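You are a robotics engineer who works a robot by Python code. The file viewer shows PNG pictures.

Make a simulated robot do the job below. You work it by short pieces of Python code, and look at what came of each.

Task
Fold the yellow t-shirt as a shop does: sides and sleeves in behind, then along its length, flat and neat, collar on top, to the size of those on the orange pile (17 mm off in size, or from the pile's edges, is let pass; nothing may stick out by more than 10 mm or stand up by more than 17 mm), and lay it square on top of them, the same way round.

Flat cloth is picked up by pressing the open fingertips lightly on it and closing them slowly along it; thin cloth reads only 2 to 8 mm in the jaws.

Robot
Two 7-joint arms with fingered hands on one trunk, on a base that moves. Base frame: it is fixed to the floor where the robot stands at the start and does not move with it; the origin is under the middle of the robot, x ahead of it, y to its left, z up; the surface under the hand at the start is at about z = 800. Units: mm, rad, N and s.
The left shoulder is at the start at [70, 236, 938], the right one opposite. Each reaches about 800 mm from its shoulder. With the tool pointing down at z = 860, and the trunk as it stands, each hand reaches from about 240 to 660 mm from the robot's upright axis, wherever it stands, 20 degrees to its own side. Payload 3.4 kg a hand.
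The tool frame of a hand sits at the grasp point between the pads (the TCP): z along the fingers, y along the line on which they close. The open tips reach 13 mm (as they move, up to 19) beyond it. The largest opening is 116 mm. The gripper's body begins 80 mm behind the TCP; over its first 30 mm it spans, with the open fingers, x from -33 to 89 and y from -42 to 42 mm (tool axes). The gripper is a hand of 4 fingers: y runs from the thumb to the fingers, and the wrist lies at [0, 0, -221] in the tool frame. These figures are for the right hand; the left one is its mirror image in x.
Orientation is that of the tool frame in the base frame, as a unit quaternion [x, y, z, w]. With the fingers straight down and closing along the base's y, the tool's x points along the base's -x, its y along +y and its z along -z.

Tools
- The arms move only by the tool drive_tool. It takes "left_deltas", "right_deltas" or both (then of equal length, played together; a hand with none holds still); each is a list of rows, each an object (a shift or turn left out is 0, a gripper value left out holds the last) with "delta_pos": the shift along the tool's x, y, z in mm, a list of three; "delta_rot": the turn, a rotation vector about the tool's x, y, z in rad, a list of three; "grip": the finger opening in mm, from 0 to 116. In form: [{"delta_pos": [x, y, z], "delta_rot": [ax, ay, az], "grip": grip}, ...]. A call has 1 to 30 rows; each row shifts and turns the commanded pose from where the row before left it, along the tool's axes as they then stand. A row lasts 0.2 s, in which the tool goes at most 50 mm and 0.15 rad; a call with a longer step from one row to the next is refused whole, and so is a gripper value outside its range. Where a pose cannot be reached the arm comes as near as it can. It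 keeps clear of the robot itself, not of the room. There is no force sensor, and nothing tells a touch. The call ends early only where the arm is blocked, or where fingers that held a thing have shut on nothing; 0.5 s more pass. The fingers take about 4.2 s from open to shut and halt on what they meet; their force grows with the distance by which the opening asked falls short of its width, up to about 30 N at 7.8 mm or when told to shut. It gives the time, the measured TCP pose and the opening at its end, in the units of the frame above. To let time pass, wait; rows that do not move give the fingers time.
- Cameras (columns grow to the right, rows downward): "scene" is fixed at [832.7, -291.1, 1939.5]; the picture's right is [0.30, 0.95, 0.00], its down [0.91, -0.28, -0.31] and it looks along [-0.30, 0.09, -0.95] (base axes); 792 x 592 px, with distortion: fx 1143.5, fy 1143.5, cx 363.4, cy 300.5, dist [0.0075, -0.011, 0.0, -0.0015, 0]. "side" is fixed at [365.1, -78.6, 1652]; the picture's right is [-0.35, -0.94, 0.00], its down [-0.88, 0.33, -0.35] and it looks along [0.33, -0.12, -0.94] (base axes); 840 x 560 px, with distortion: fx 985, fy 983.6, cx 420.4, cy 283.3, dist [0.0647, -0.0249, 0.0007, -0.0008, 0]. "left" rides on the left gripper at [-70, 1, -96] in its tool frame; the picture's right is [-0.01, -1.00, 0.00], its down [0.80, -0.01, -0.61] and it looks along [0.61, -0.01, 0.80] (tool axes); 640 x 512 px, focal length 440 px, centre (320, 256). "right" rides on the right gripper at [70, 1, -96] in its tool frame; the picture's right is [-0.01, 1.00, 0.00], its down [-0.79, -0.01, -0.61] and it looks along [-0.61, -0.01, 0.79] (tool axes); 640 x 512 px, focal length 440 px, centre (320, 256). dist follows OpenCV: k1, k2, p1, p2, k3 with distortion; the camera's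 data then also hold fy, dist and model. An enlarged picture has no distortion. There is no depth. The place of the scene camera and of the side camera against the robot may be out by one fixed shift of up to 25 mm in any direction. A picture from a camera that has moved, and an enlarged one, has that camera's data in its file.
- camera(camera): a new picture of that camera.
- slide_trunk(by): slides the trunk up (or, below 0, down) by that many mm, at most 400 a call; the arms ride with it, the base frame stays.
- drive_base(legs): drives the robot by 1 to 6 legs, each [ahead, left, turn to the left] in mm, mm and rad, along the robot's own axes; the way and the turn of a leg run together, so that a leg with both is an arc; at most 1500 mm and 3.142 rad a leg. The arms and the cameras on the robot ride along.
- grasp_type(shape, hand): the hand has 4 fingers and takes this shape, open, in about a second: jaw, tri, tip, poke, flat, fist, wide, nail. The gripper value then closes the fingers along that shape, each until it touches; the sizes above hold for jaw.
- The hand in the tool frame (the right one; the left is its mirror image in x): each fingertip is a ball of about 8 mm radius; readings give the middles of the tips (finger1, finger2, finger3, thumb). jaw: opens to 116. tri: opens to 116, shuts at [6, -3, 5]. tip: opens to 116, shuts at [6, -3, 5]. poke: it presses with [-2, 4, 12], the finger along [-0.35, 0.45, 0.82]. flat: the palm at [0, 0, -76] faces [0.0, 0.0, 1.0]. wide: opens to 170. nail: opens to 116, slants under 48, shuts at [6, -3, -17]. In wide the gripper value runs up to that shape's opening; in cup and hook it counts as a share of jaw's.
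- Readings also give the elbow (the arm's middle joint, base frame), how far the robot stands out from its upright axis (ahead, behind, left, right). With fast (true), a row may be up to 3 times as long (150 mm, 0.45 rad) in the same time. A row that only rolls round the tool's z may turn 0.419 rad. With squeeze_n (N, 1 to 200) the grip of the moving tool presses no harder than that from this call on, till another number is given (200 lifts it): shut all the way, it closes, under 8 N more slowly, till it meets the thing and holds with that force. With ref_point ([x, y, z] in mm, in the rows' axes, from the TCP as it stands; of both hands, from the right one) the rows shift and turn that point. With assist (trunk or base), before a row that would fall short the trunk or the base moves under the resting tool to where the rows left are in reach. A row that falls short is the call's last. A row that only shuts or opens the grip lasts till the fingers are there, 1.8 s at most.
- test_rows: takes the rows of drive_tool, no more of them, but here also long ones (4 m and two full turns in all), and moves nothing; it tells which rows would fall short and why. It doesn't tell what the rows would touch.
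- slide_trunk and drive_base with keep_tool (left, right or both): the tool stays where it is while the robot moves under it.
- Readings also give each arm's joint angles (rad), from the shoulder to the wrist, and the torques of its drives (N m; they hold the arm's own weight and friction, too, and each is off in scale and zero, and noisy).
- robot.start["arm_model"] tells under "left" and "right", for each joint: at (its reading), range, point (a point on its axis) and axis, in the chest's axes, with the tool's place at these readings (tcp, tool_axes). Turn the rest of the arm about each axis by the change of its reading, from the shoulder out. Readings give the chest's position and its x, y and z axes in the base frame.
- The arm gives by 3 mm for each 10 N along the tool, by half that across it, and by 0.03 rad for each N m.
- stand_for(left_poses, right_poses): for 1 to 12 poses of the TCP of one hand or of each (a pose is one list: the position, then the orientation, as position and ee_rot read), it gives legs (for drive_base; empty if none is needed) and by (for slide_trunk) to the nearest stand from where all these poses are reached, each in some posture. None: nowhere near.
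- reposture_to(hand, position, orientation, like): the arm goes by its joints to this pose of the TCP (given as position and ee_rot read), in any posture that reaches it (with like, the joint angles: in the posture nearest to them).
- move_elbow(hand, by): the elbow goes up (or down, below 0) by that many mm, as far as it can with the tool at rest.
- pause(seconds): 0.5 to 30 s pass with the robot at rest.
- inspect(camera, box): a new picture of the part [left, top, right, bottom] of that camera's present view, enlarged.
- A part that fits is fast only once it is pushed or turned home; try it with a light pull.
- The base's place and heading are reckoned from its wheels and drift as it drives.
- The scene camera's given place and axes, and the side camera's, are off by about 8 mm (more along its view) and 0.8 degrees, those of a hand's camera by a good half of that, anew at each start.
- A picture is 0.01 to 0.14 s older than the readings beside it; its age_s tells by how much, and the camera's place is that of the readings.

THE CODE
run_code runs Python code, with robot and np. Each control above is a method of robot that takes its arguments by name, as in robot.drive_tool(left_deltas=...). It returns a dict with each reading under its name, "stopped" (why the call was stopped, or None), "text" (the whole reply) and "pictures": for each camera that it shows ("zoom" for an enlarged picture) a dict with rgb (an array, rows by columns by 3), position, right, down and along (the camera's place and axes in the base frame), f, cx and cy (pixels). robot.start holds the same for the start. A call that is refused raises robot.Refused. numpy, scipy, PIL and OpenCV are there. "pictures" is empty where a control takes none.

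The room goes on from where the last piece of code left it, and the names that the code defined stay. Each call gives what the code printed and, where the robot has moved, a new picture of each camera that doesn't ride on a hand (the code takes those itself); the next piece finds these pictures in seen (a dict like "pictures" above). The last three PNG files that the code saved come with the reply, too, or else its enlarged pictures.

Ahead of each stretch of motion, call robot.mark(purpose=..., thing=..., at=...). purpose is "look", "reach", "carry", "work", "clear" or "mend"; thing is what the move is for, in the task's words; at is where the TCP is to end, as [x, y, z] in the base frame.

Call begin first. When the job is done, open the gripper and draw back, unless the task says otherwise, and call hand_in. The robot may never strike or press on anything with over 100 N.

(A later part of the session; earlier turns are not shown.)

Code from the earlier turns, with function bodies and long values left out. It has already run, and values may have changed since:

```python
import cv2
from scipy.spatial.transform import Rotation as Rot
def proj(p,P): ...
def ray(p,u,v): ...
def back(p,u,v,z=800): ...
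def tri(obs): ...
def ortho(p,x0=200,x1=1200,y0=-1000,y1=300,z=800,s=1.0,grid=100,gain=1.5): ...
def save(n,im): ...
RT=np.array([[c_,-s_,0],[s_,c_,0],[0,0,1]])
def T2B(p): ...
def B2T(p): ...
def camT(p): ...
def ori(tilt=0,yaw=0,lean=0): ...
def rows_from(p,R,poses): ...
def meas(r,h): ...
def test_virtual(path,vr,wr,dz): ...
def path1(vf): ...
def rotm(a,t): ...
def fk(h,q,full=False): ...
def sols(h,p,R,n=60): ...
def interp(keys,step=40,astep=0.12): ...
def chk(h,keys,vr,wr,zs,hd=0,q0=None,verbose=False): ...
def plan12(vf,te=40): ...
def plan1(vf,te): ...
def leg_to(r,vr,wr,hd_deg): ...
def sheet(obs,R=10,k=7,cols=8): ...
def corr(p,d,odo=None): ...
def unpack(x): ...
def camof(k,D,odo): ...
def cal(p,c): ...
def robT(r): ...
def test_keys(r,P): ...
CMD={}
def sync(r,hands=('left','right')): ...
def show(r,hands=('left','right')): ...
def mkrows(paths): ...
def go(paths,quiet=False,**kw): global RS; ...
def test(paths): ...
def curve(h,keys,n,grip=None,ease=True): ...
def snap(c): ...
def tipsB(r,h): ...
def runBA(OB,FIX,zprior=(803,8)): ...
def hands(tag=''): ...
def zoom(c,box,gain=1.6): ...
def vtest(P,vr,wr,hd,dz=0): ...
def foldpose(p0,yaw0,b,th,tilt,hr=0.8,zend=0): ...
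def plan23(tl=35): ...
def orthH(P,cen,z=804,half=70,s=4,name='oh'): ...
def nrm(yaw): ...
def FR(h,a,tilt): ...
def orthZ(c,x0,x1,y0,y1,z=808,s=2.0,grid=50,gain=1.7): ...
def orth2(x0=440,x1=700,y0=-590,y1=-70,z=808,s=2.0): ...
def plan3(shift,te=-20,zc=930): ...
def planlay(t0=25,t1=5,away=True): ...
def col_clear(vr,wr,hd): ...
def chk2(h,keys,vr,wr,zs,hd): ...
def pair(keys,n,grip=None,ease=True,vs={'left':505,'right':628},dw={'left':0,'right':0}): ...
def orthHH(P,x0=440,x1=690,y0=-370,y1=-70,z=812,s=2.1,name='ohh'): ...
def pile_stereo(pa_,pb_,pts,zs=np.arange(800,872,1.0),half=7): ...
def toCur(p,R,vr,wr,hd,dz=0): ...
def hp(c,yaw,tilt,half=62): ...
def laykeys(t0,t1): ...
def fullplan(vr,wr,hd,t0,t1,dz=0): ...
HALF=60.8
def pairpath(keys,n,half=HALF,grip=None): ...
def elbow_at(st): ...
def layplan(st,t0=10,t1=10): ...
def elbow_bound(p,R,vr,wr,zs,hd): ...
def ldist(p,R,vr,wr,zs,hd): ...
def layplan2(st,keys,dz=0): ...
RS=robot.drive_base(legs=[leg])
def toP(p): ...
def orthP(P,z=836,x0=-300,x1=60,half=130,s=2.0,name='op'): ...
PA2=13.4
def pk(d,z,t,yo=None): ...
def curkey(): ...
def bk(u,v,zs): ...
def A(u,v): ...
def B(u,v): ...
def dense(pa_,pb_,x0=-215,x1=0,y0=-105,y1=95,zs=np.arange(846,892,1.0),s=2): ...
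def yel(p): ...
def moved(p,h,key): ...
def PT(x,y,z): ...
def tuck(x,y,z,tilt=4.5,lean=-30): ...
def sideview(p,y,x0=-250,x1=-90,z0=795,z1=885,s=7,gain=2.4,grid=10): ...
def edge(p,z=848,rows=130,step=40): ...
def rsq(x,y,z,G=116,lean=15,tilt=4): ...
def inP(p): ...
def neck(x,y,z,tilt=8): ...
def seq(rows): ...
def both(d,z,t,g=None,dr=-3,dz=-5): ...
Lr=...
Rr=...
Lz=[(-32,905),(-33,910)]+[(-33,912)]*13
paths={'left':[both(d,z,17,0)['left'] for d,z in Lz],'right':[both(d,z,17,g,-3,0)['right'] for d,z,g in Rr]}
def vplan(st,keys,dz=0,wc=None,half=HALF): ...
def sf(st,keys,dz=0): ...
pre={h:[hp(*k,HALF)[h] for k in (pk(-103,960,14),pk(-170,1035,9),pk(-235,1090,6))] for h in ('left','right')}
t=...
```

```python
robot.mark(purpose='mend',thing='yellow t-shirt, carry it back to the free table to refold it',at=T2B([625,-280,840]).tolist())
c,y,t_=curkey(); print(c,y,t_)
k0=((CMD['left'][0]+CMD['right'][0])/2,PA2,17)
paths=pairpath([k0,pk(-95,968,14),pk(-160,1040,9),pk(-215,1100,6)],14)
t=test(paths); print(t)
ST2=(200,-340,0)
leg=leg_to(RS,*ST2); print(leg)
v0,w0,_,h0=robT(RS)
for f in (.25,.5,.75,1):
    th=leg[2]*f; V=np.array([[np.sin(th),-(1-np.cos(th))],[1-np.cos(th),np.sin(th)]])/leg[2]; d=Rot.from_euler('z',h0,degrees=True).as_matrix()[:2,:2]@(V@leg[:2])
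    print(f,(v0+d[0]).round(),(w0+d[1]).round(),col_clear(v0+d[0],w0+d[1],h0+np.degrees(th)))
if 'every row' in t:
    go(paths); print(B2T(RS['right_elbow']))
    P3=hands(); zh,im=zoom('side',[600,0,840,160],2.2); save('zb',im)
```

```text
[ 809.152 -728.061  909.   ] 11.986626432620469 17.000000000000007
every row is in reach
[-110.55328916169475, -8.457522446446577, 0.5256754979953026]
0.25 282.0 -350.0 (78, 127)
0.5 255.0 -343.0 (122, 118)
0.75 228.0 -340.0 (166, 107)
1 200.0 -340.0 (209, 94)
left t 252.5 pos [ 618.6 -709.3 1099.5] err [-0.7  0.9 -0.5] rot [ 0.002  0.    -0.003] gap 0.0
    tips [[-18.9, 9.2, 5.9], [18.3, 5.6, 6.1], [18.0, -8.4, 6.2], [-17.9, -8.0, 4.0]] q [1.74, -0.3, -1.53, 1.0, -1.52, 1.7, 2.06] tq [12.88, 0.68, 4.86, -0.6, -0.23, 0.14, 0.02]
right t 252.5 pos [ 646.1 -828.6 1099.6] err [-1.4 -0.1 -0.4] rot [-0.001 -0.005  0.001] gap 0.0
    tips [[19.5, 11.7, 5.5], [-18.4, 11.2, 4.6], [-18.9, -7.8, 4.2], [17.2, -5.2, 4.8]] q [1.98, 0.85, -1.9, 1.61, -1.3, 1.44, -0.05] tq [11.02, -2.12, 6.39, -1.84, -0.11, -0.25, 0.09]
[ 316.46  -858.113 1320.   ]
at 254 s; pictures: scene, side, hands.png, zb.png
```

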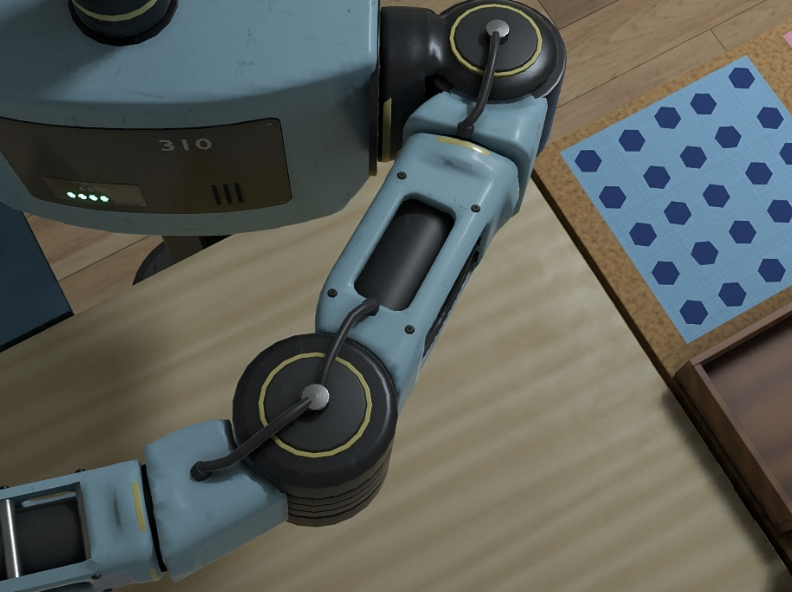

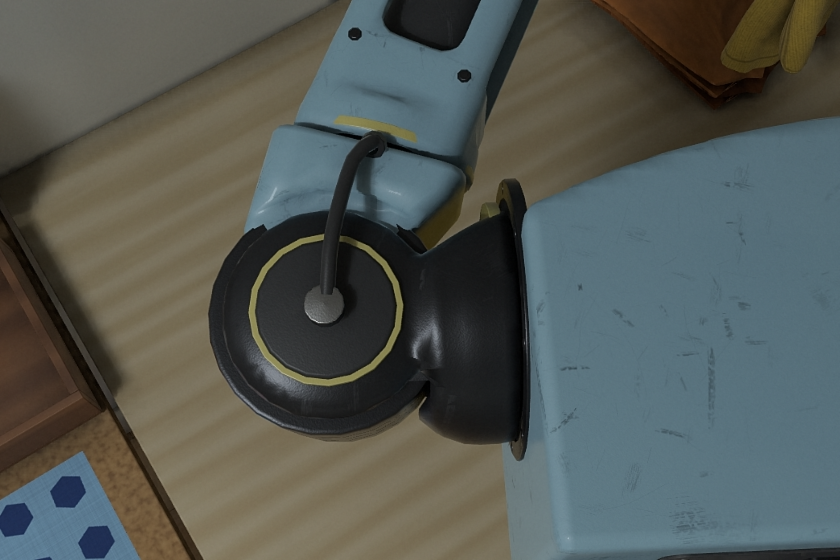

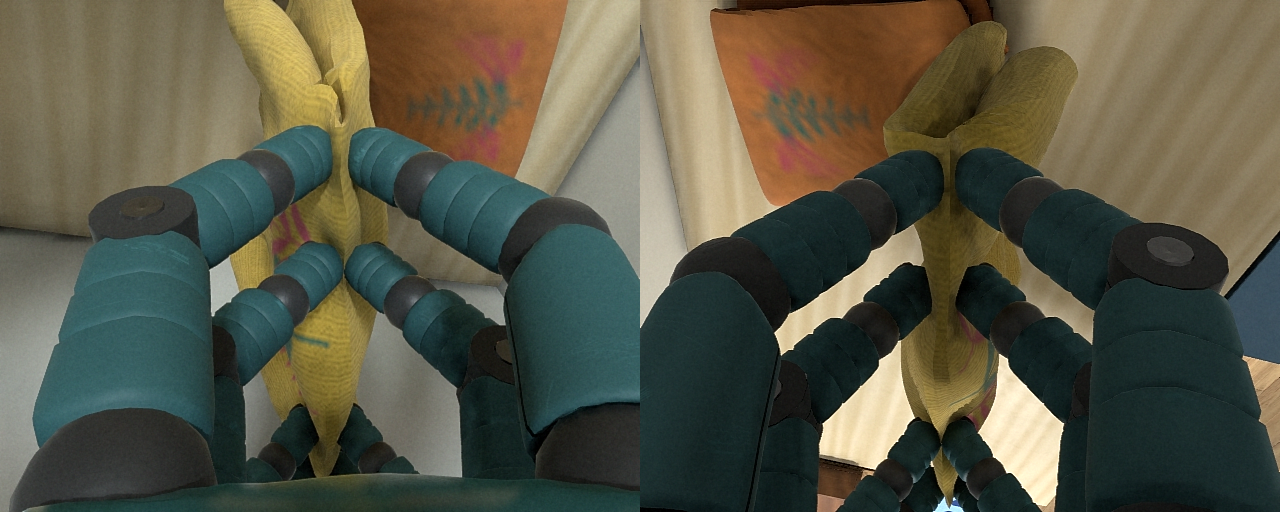

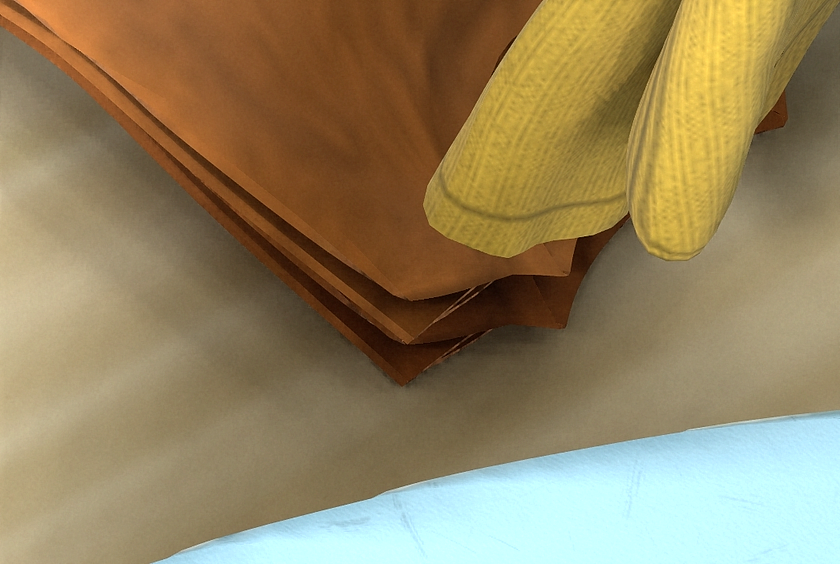

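```python
PILE3=dict(P3); PILE3['zs']=zh; STP=robT(RS)
RS=robot.drive_base(legs=[leg]); print(RS['stopped'],robT(RS)); sync(RS); show(RS)
k0=curkey(); print(k0, np.linalg.norm(CMD['left'][0]-CMD['right'][0]))
WC=-340
paths=pairpath([k0,([715,-440,1088],20,9),([790,WC,1062],0,13)],12)
t=test(paths); print(t)
if 'every row' in t: go(paths)
P3=hands()
```

```text
None (np.float64(202.0242806425879), np.float64(-346.4908080033941), 1247.8, np.float64(1.680170201192085))
left t 257.7 pos [ 647.8 -473.7 1099.3] err [0. 0. 0.] rot [0. 0. 0.] gap 0.0
    tips [[-18.9, 9.2, 5.9], [18.3, 5.6, 6.1], [18.0, -8.4, 6.2], [-17.9, -8.0, 4.0]] q [1.74, -0.3, -1.53, 1.0, -1.52, 1.7, 2.06] tq [13.09, 1.1, 5.38, -0.47, -0.17, 0.18, 0.03]
right t 257.7 pos [ 734.6 -560.2 1099.2] err [0. 0. 0.] rot [0. 0. 0.] gap 0.0
    tips [[19.5, 11.7, 5.5], [-18.4, 11.2, 4.6], [-18.9, -7.8, 4.2], [19.6, -4.9, 5.2]] q [1.98, 0.85, -1.9, 1.61, -1.3, 1.44, -0.05] tq [11.04, -2.59, 6.48, -1.43, -0.09, -0.19, 0.04]
(array([ 691.198, -516.912, 1099.25 ]), np.float64(45.12484876636884), np.float64(6.035357556915114)) 122.58425673796782
every row is in reach
left t 262.2 pos [ 790.6 -279.6 1062.3] err [ 0.6 -0.4  0.3] rot [ 0.004 -0.002 -0.002] gap 0.0
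    tips [[-18.9, 9.2, 5.9], [18.3, 5.6, 6.1], [18.0, -8.4, 6.2], [-19.5, -8.1, 5.4]] q [1.66, 0.26, -1.61, 1.23, -1.68, 1.46, 0.94] tq [15.61, -0.29, 5.71, -0.61, -0.41, -0.03, -0.05]
right t 262.2 pos [ 790.2 -399.9 1062.3] err [0.2 0.9 0.3] rot [ 0.004 -0.005 -0.   ] gap 0.0
    tips [[19.5, 11.7, 5.5], [-18.4, 11.2, 4.6], [-18.9, -7.8, 4.2], [17.8, -4.8, 5.1]] q [1.88, 0.31, -1.94, 1.32, -1.41, 1.26, 0.99] tq [13.23, 0.76, 5.71, -2.0, -0.26, -0.19, 0.12]
at 263 s; pictures: scene, side, hands.png
```

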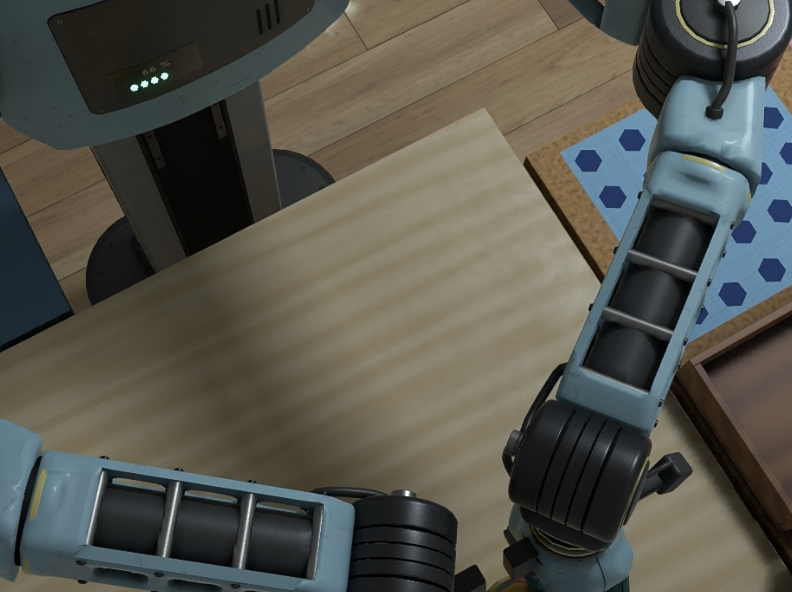

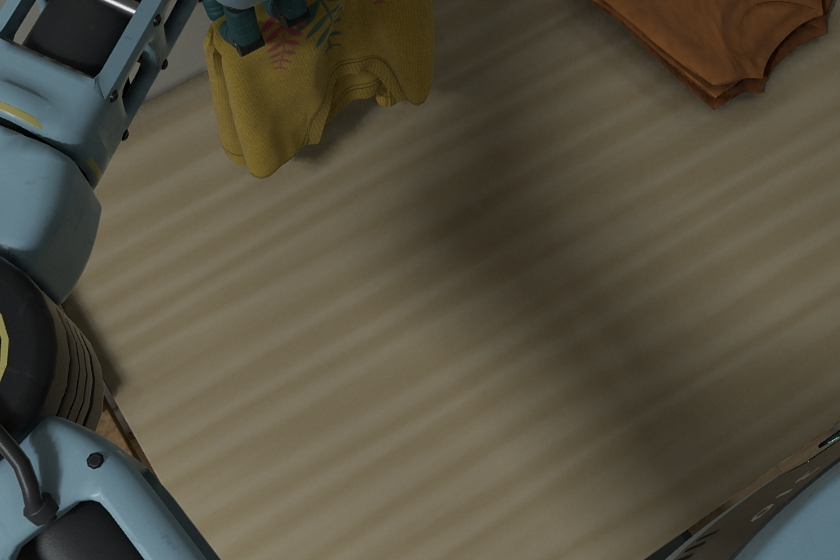

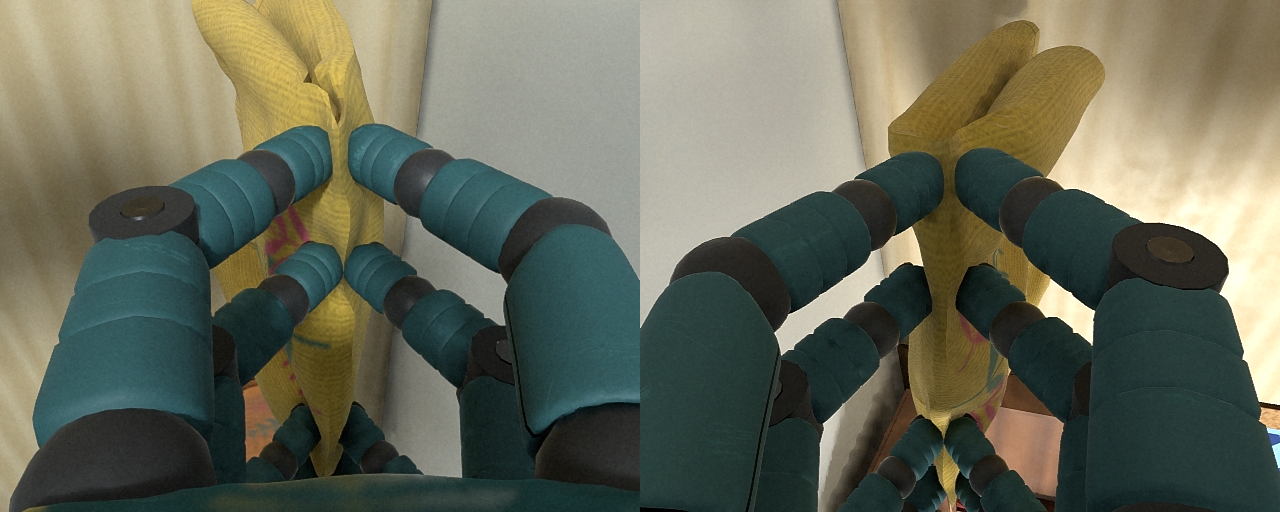

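```python
def vk(v,z,t): return ([v,WC,z],0,t)
def vt(keys):
    P={h:[hp(*vk(*k),HALF)[h] for k in keys] for h in ('left','right')}; return test(P)[:420]
print(vt([(845,1048,15)]));print(vt([(830,835,6)]));print(vt([(815,825,0)]));print(vt([(600,950,0),(380,816,0)]));print(vt([(600,950,0),(350,830,-10)]))
```

```text
every row is in reach
left hand would fall short: row 1 (row 1: the arm is stretched; short by 38.0 mm and 0.017 rad; the last pose is in reach with the trunk moved by -100.0 mm; with assist the robot looks for a place from which the rows are in reach)
right hand would fall short: row 1 (row 1: the arm is stretched; short by 15.0 mm and 0.0 rad; the last pose is in reach with the trunk moved by -50.0 mm; with assist the robot looks for a 
left hand would fall short: row 1 (row 1: the arm is stretched; short by 54.0 mm and 0.052 rad; the last pose is in reach with the trunk moved by -150.0 mm; with assist the robot looks for a place from which the rows are in reach)
right hand would fall short: row 1 (row 1: the arm is stretched; short by 32.0 mm and 0.035 rad; the last pose is in reach with the trunk moved by -100.0 mm; with assist the robot looks for
every row is in reach
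every row is in reach
at 263 s; pictures: scene, side
```

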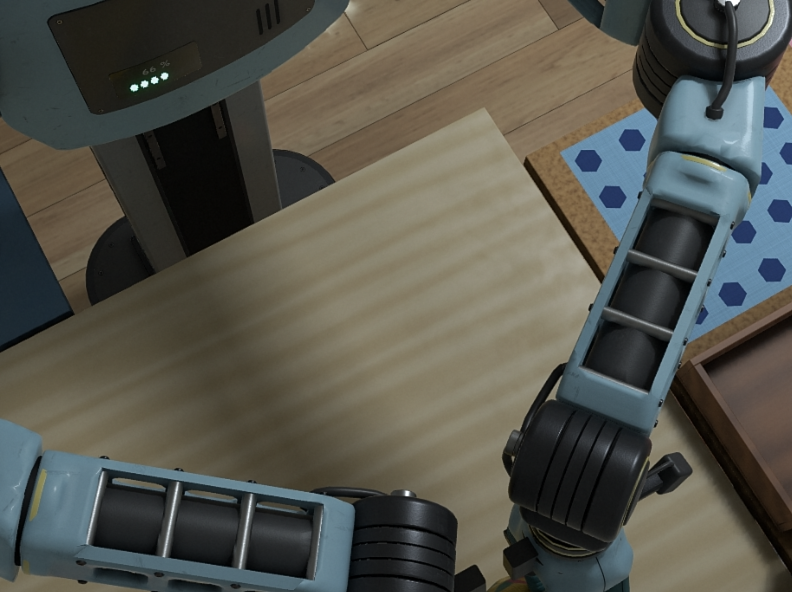

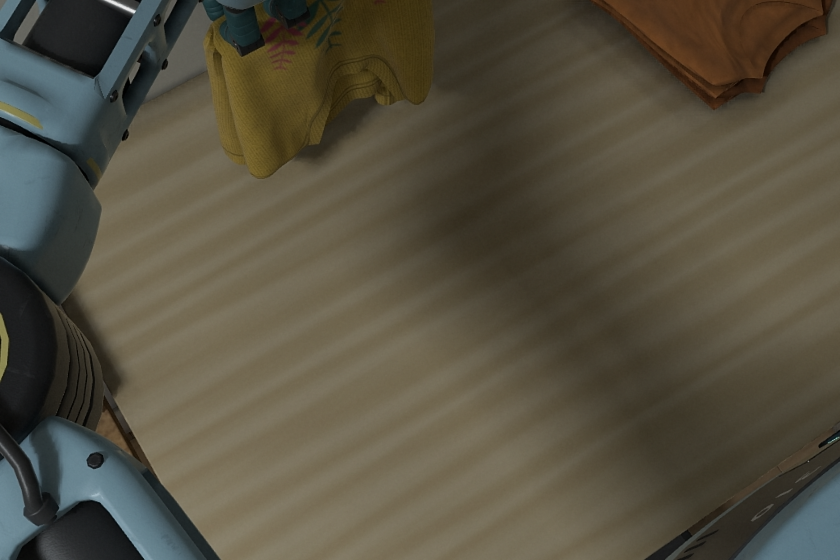

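```python
robot.mark(purpose='mend',thing='yellow t-shirt, lay it face down to refold it',at=T2B([604,-279,836]).tolist())
paths=pairpath([curkey(),vk(820,1040,14),vk(810,1018,14),vk(765,978,16),vk(695,920,19),vk(635,868,23),vk(604,838,26)],22)
t=test(paths); print(t)
if 'every row' in t: go(paths)
P3=hands()
```

```text
every row is in reach
left t 268.6 pos [ 604.6 -279.9  837.6] err [ 0.6 -0.7 -0.4] rot [-0.003  0.003 -0.   ] gap 0.0
    tips [[-18.4, 9.4, 4.5], [18.3, 5.6, 6.1], [18.0, -8.4, 6.2], [-19.5, -8.1, 5.4]] q [1.28, 0.45, -2.01, 1.98, -2.54, 1.26, 1.82] tq [10.3, -0.46, 4.77, 1.73, -0.76, 0.14, -0.07]
right t 268.6 pos [ 604.  -400.7  838.2] err [0.  0.1 0.2] rot [ 0.005 -0.     0.002] gap 0.0
    tips [[19.5, 11.7, 5.5], [-18.8, 9.4, 5.1], [-18.9, -7.8, 4.2], [17.8, -4.8, 5.1]] q [1.54, 0.35, -2.27, 2.02, -2.45, 1.13, 2.09] tq [9.91, 0.31, 4.9, 0.61, -0.33, 0.13, 0.09]
at 269 s; pictures: scene, side, hands.png
```

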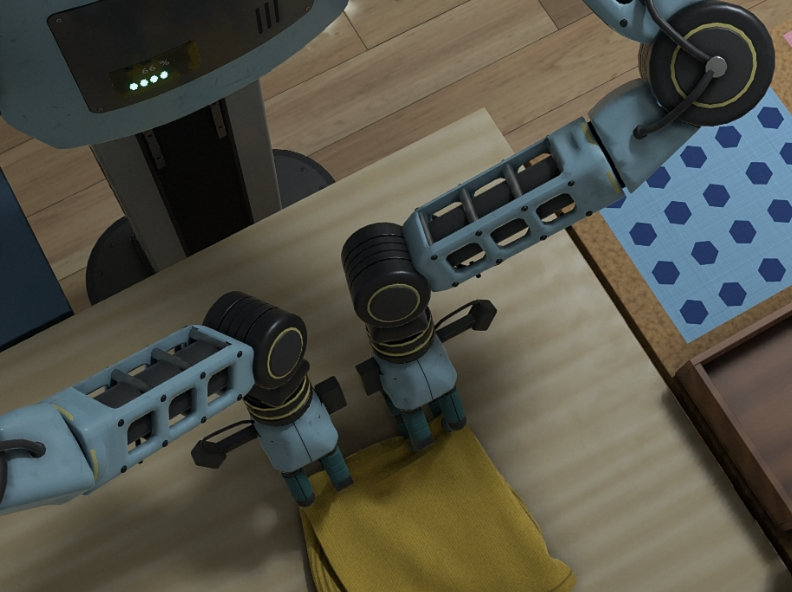

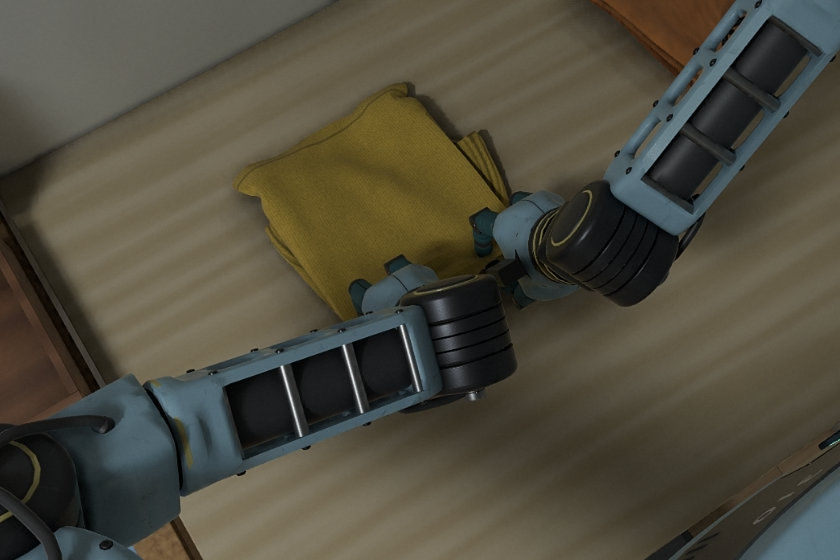

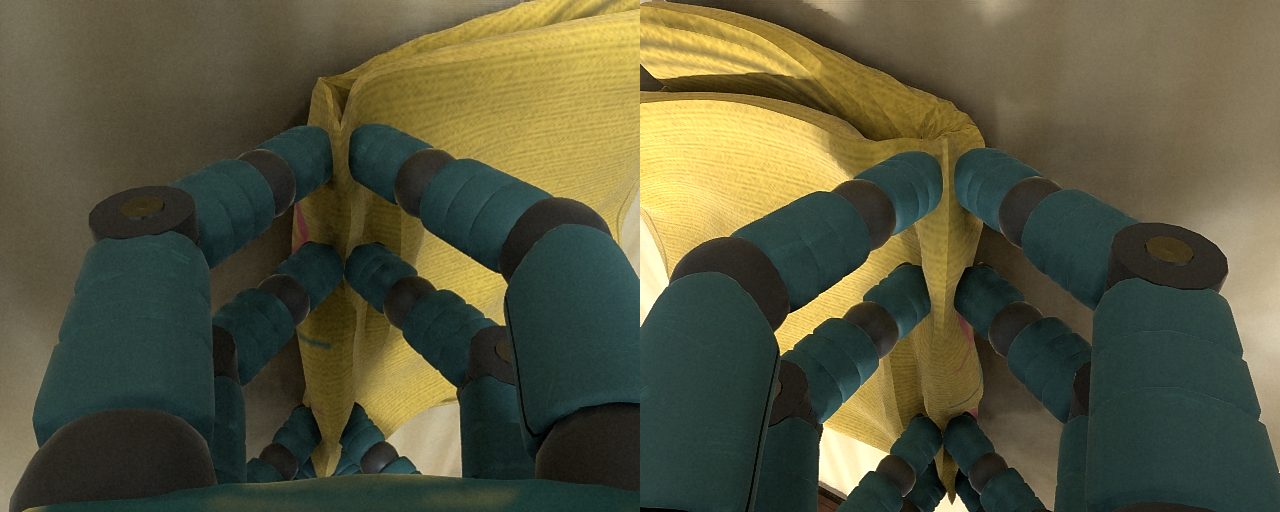

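```python
def orthV(P,x0=320,x1=880,y0=-500,y1=-170,z=810,s=1.6,name='ov',gain=1.7):
    save(name,np.hstack([ortho(p,x0=x0,x1=x1,y0=y0,y1=y1,z=z,s=s,grid=20,gain=gain) for p in P]))
zs1,im=zoom('side',[210,60,540,330],2.0); save('zb',im)
orthV([zs1,snap('scene')],x0=560,s=2.2)
```

```text
at 269 s; pictures: zb.png, ov.png
```

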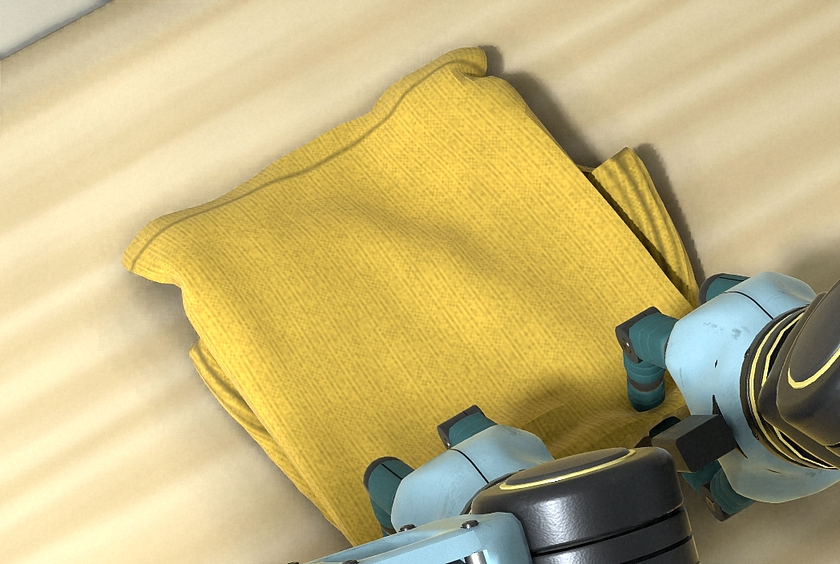

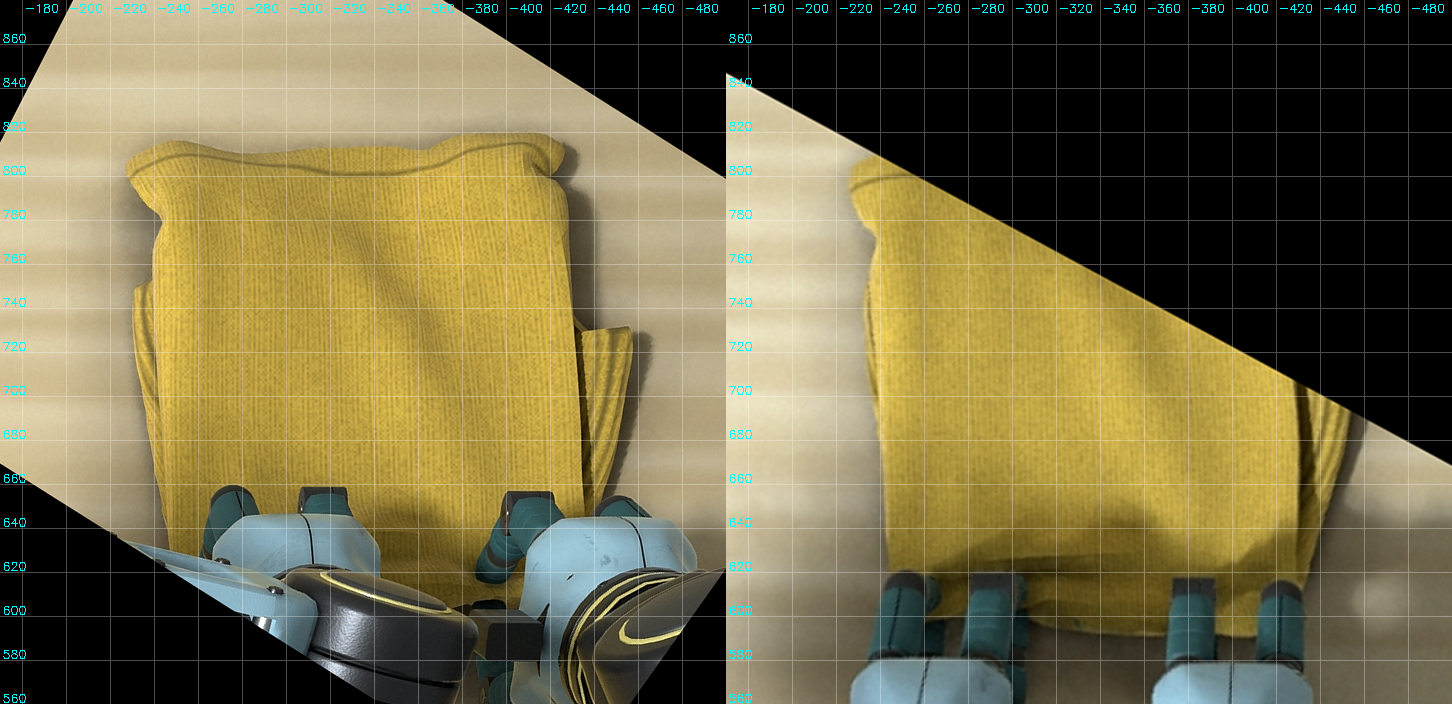

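```python
sc,sd=snap('scene'),snap('side')
save('a',np.hstack([cv2.resize(zoom('scene',[0,0,360,270],1.6)[1],(700,520)),cv2.resize(zoom('side',[630,410,840,560],2.5)[1],(728,520))]))
robot.mark(purpose='mend',thing='yellow t-shirt, let go of the fold and reach for the hem to open it',at=T2B([795,-262,818]).tolist())
rel=[(603,837,26,0),(602,837,26,26),(601,837.5,26,26),(599,838,25,26),(597,841,24,26),(595,848,22,26),(595,860,20,26)]
paths={h:[hp(*vk(v,z,t),HALF)[h]+(g,) for v,z,t,g in rel] for h in ('left','right')}
CM0=dict(CMD)
for h in paths: CMD[h]=paths[h][-1][:2]
for h,w in (('left',-266),('right',-398)):
    paths[h]+=curve(h,[([630,(w+CMD[h][0][1])/2,915],ori(14,0)),([755,w,960],ori(5,0))],10,24)
CMD.update(CM0)
t=test(paths); print(t)
if 'every row' in t: go(paths)
P3=hands()
```

```text
every row is in reach
left t 273.4 pos [ 755.6 -266.1  959.4] err [ 0.6 -0.1 -0.6] rot [-0.002 -0.002 -0.002] gap 25.3
    tips [[-18.4, 19.9, 3.0], [18.9, 20.4, 5.3], [19.0, -20.5, 4.4], [-18.5, -19.8, 4.0]] q [1.5, 0.31, -1.67, 1.27, -1.68, 1.38, 0.94] tq [15.49, -0.13, 5.27, 0.15, -0.31, -0.03, 0.08]
right t 273.4 pos [ 754.5 -398.   960. ] err [-0.5  0.   0. ] rot [-0.001  0.002  0.002] gap 23.4
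    tips [[18.8, 20.4, 4.8], [-18.5, 20.5, 3.6], [-18.6, -19.3, 3.8], [18.8, -19.6, 5.7]] q [1.68, 0.3, -1.94, 1.31, -1.46, 1.23, 1.01] tq [13.53, 0.35, 5.63, -1.09, -0.24, -0.2, 0.12]
at 273 s; pictures: scene, side, a.png, hands.png
```

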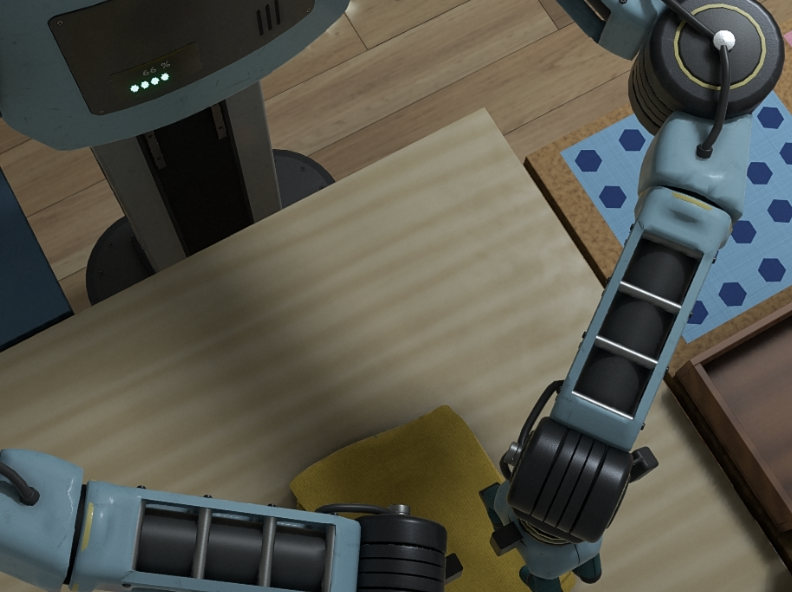

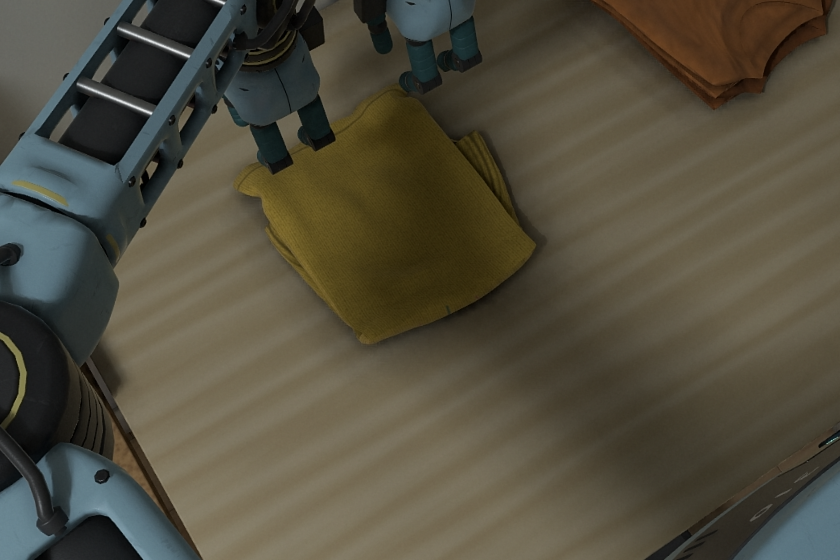

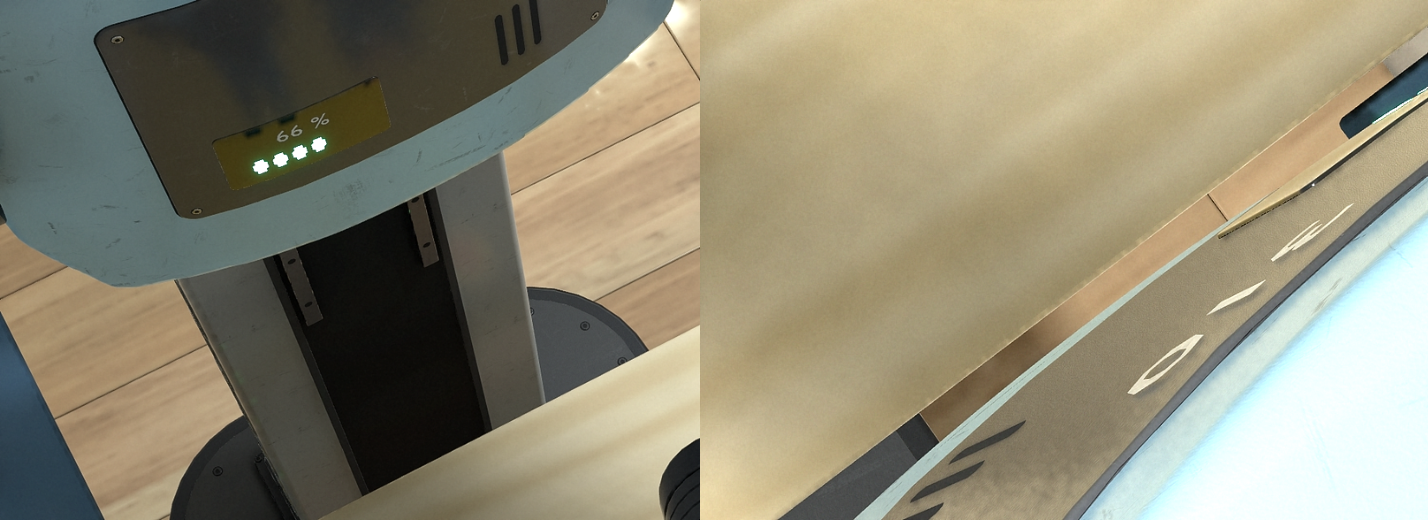

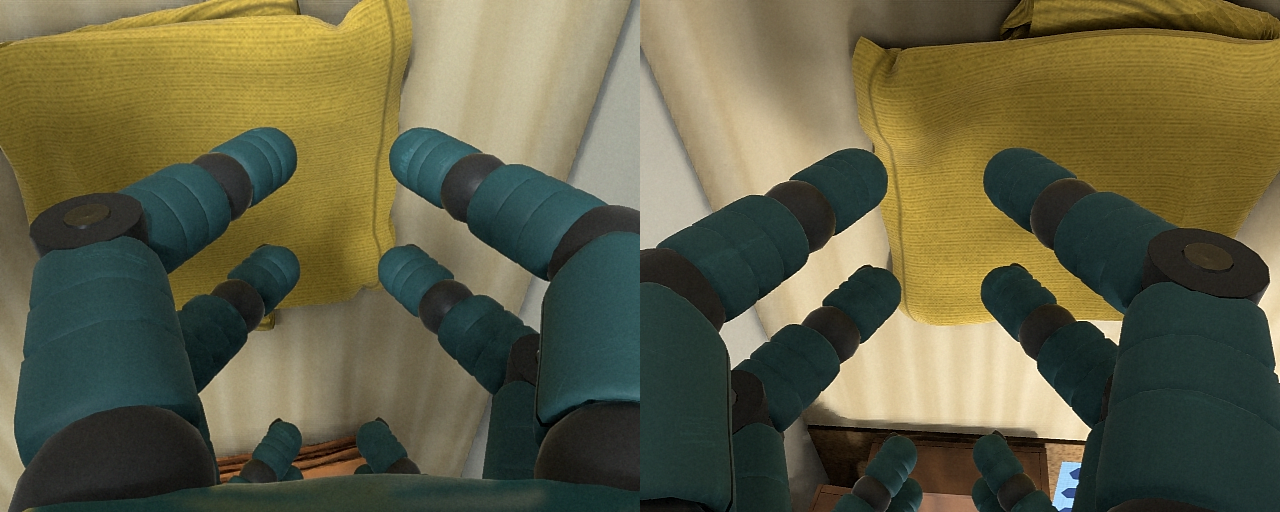

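```python
for z in (900,1000,1100,1150,1200): print(z,back(sc,190,122,z).round(0))
L_,R_=P3['left'],P3['right']
print('far-left',tri([(L_,405,0),(R_,275,320)]),'far-right',tri([(L_,378,290),(R_,220,38)]))
for r in pile_stereo(L_,R_,[(800,-260),(800,-300),(800,-340),(800,-380),(805,-400),(770,-280),(770,-380),(740,-330)],zs=np.arange(800,850,0.5),half=9): print(r)
save('oh',np.hstack([ortho(p,x0=600,x1=860,y0=-480,y1=-200,z=815,s=2.3,grid=20,gain=1.5) for p in (L_,R_)]))
```

```text
900 [ 229. -352.  900.]
1000 [ 281. -362. 1000.]
1100 [ 333. -372. 1100.]
1150 [ 359. -377. 1150.]
1200 [ 384. -382. 1200.]
far-left (array([ 798.128, -228.877,  827.384]), [4.1745916797845775, 4.174591679784544]) far-right (array([ 808.943, -419.719,  817.709]), [0.8256454222880104, 0.825645422287712])
(800, -260, 807.0, 0.69)
(800, -300, 800.0, 0.7)
(800, -340, 822.0, 0.46)
(800, -380, 827.5, 0.44)
(805, -400, 827.0, 0.41)
(770, -280, 830.5, 0.31)
(770, -380, 835.5, 0.37)
(740, -330, 800.0, 0.15)
at 273 s; pictures: oh.png
```

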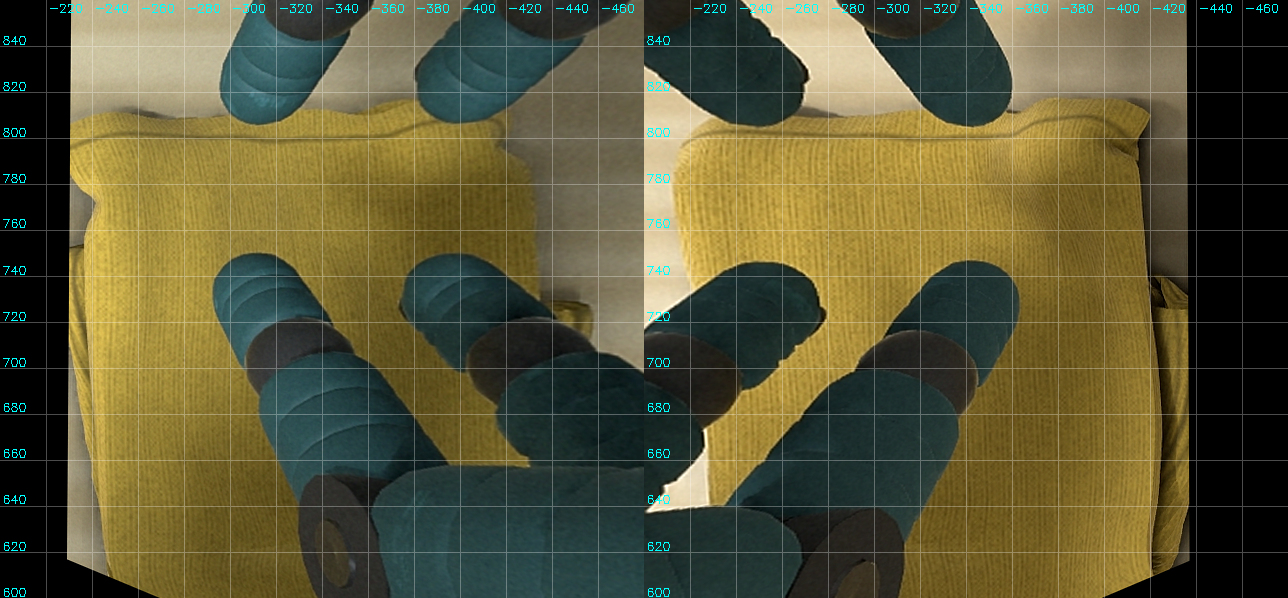

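```python
RS=robot.slide_trunk(by=-100); print(RS['stopped'],robT(RS)); sync(RS); show(RS)
HC={'left':np.array([795,-265,0.]),'right':np.array([800,-392,0.])}
paths={h:curve(h,[(HC[h]+[-6,0,857],ori(4,0)),(HC[h]+[0,0,842],ori(4,0)),(HC[h]+[0,0,820],ori(4,0))],10,24) for h in HC}
t=test(paths); print(t)
if 'every row' in t: go(paths)
P3=hands()
```

```text
None (np.float64(202.0242806425879), np.float64(-346.4908080033941), 1149.1, np.float64(1.680170201192085))
left t 275.3 pos [ 756.  -266.5  860. ] err [0. 0. 0.] rot [0. 0. 0.] gap 25.3
    tips [[-18.4, 19.9, 3.0], [18.9, 20.4, 5.3], [19.0, -20.5, 4.4], [-18.5, -19.8, 4.0]] q [1.5, 0.31, -1.68, 1.26, -1.67, 1.37, 0.95] tq [14.56, -1.03, 5.94, -0.35, -0.19, -0.04, -0.05]
right t 275.3 pos [ 754.8 -397.8  861. ] err [0. 0. 0.] rot [0. 0. 0.] gap 23.4
    tips [[18.8, 20.4, 4.8], [-18.5, 20.5, 3.6], [-18.6, -19.3, 3.8], [18.8, -19.6, 5.7]] q [1.69, 0.3, -1.96, 1.31, -1.44, 1.22, 1.01] tq [12.53, -0.52, 5.31, -1.63, -0.18, -0.19, 0.02]
every row is in reach
left t 277.9 pos [ 794.5 -264.7  820. ] err [-0.5  0.3  0. ] rot [ 0.001  0.001 -0.002] gap 25.3
    tips [[-19.2, 18.7, 4.5], [18.8, 19.6, 4.1], [19.0, -20.5, 4.4], [-18.5, -19.8, 4.0]] q [1.42, 0.13, -1.68, 0.87, -1.65, 1.32, 0.73] tq [13.87, -1.27, 3.97, -0.19, -0.1, 0.09, -0.05]
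right t 277.9 pos [ 800.4 -391.8  819.4] err [ 0.4  0.2 -0.6] rot [0.004 0.001 0.002] gap 23.4
    tips [[18.8, 20.4, 4.8], [-18.5, 20.5, 3.6], [-18.6, -19.3, 3.8], [18.8, -19.6, 5.7]] q [1.53, 0.11, -1.93, 0.86, -1.41, 1.21, 0.77] tq [13.21, -1.05, 4.5, -1.67, -0.07, -0.19, 0.01]
at 278 s; pictures: scene, side, hands.png
```

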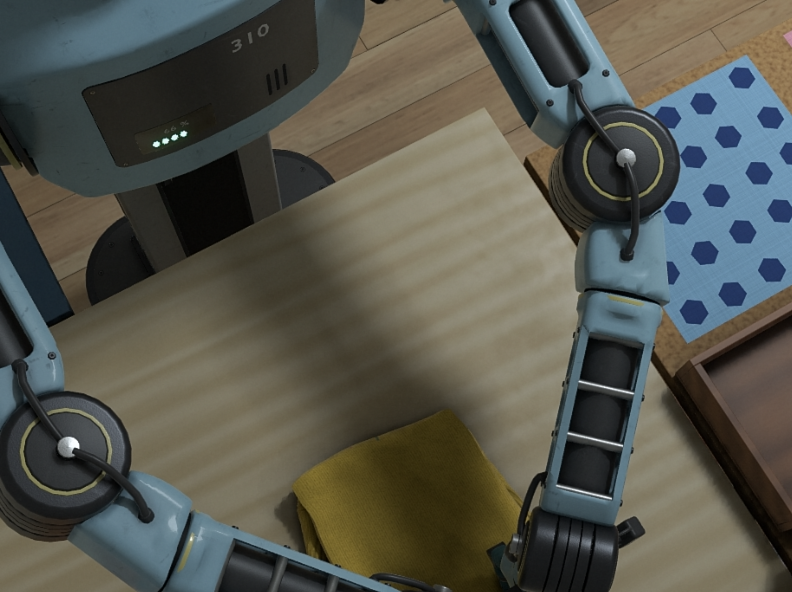

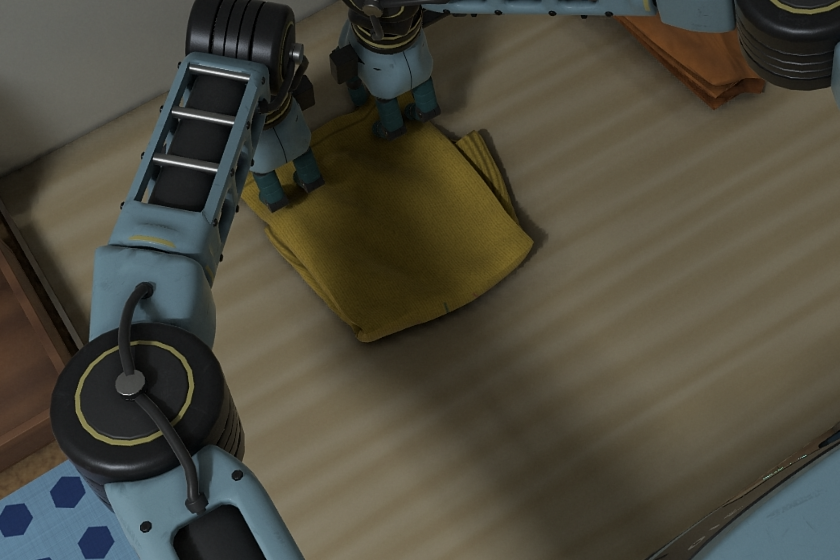

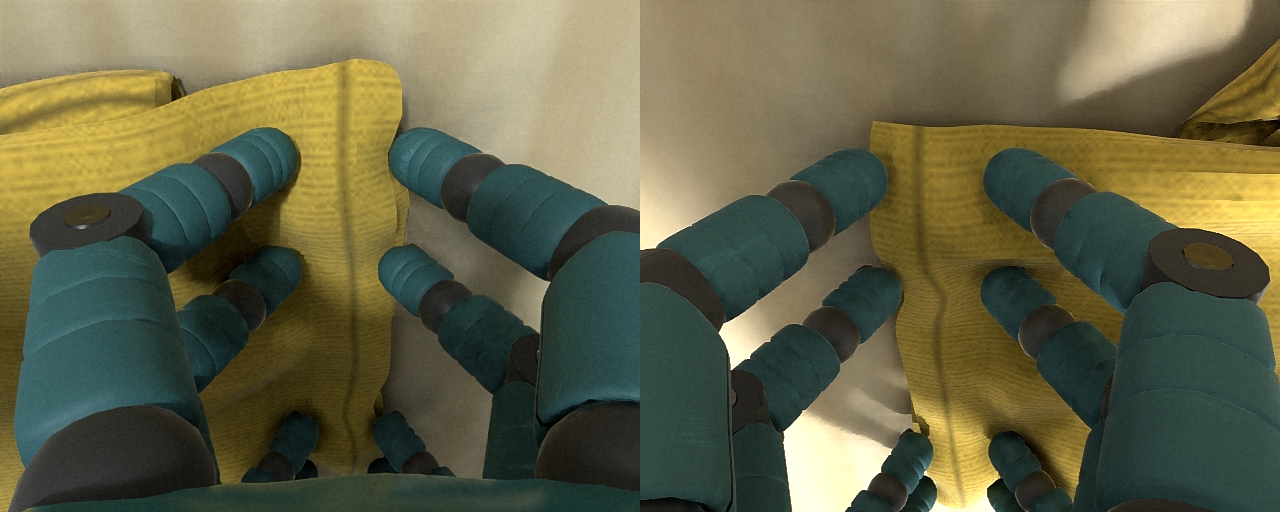

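```python
robot.mark(purpose='mend',thing='yellow t-shirt, open the length fold by the hem',at=T2B([345,-270,830]).tolist())
R4=ori(4,0)
paths={h:[(HC[h]+[d,0,z],R4,g) for d,z,g in ((0,818,24),(1,817.5,0),(2,817.2,0),(3,817,0),(4,816.8,0),(4.5,816.6,0),(4.6,816.5,0),(4.7,816.6,0),(4.6,816.5,0),(4,820,0),(2,829,0),(-2,842,0),(-8,857,0),(-15,870,0))] for h in HC}
t=test(paths); print(t)
if 'every row' in t: go(paths)
P3=hands()
```

```text
every row is in reach
left t 281.3 pos [ 779.8 -264.5  869.1] err [-0.2  0.5 -0.9] rot [ 0.002 -0.    -0.002] gap 0.0
    tips [[-19.0, 7.9, 5.4], [19.8, 9.9, 5.0], [19.7, -5.3, 5.2], [-19.2, -7.9, 5.4]] q [1.5, 0.23, -1.66, 1.08, -1.64, 1.4, 0.83] tq [16.31, -0.64, 5.53, -0.61, -0.17, 0.12, -0.06]
right t 281.3 pos [ 785. -392.  869.] err [ 0. -0. -1.] rot [0.004 0.001 0.002] gap 0.0
    tips [[19.7, 9.9, 4.1], [-19.5, 9.1, 6.2], [-19.6, -5.9, 5.2], [19.1, -5.1, 4.9]] q [1.65, 0.2, -1.91, 1.07, -1.4, 1.27, 0.87] tq [13.34, -0.46, 5.27, -1.69, -0.09, 0.0, 0.04]
at 282 s; pictures: scene, side, hands.png
```

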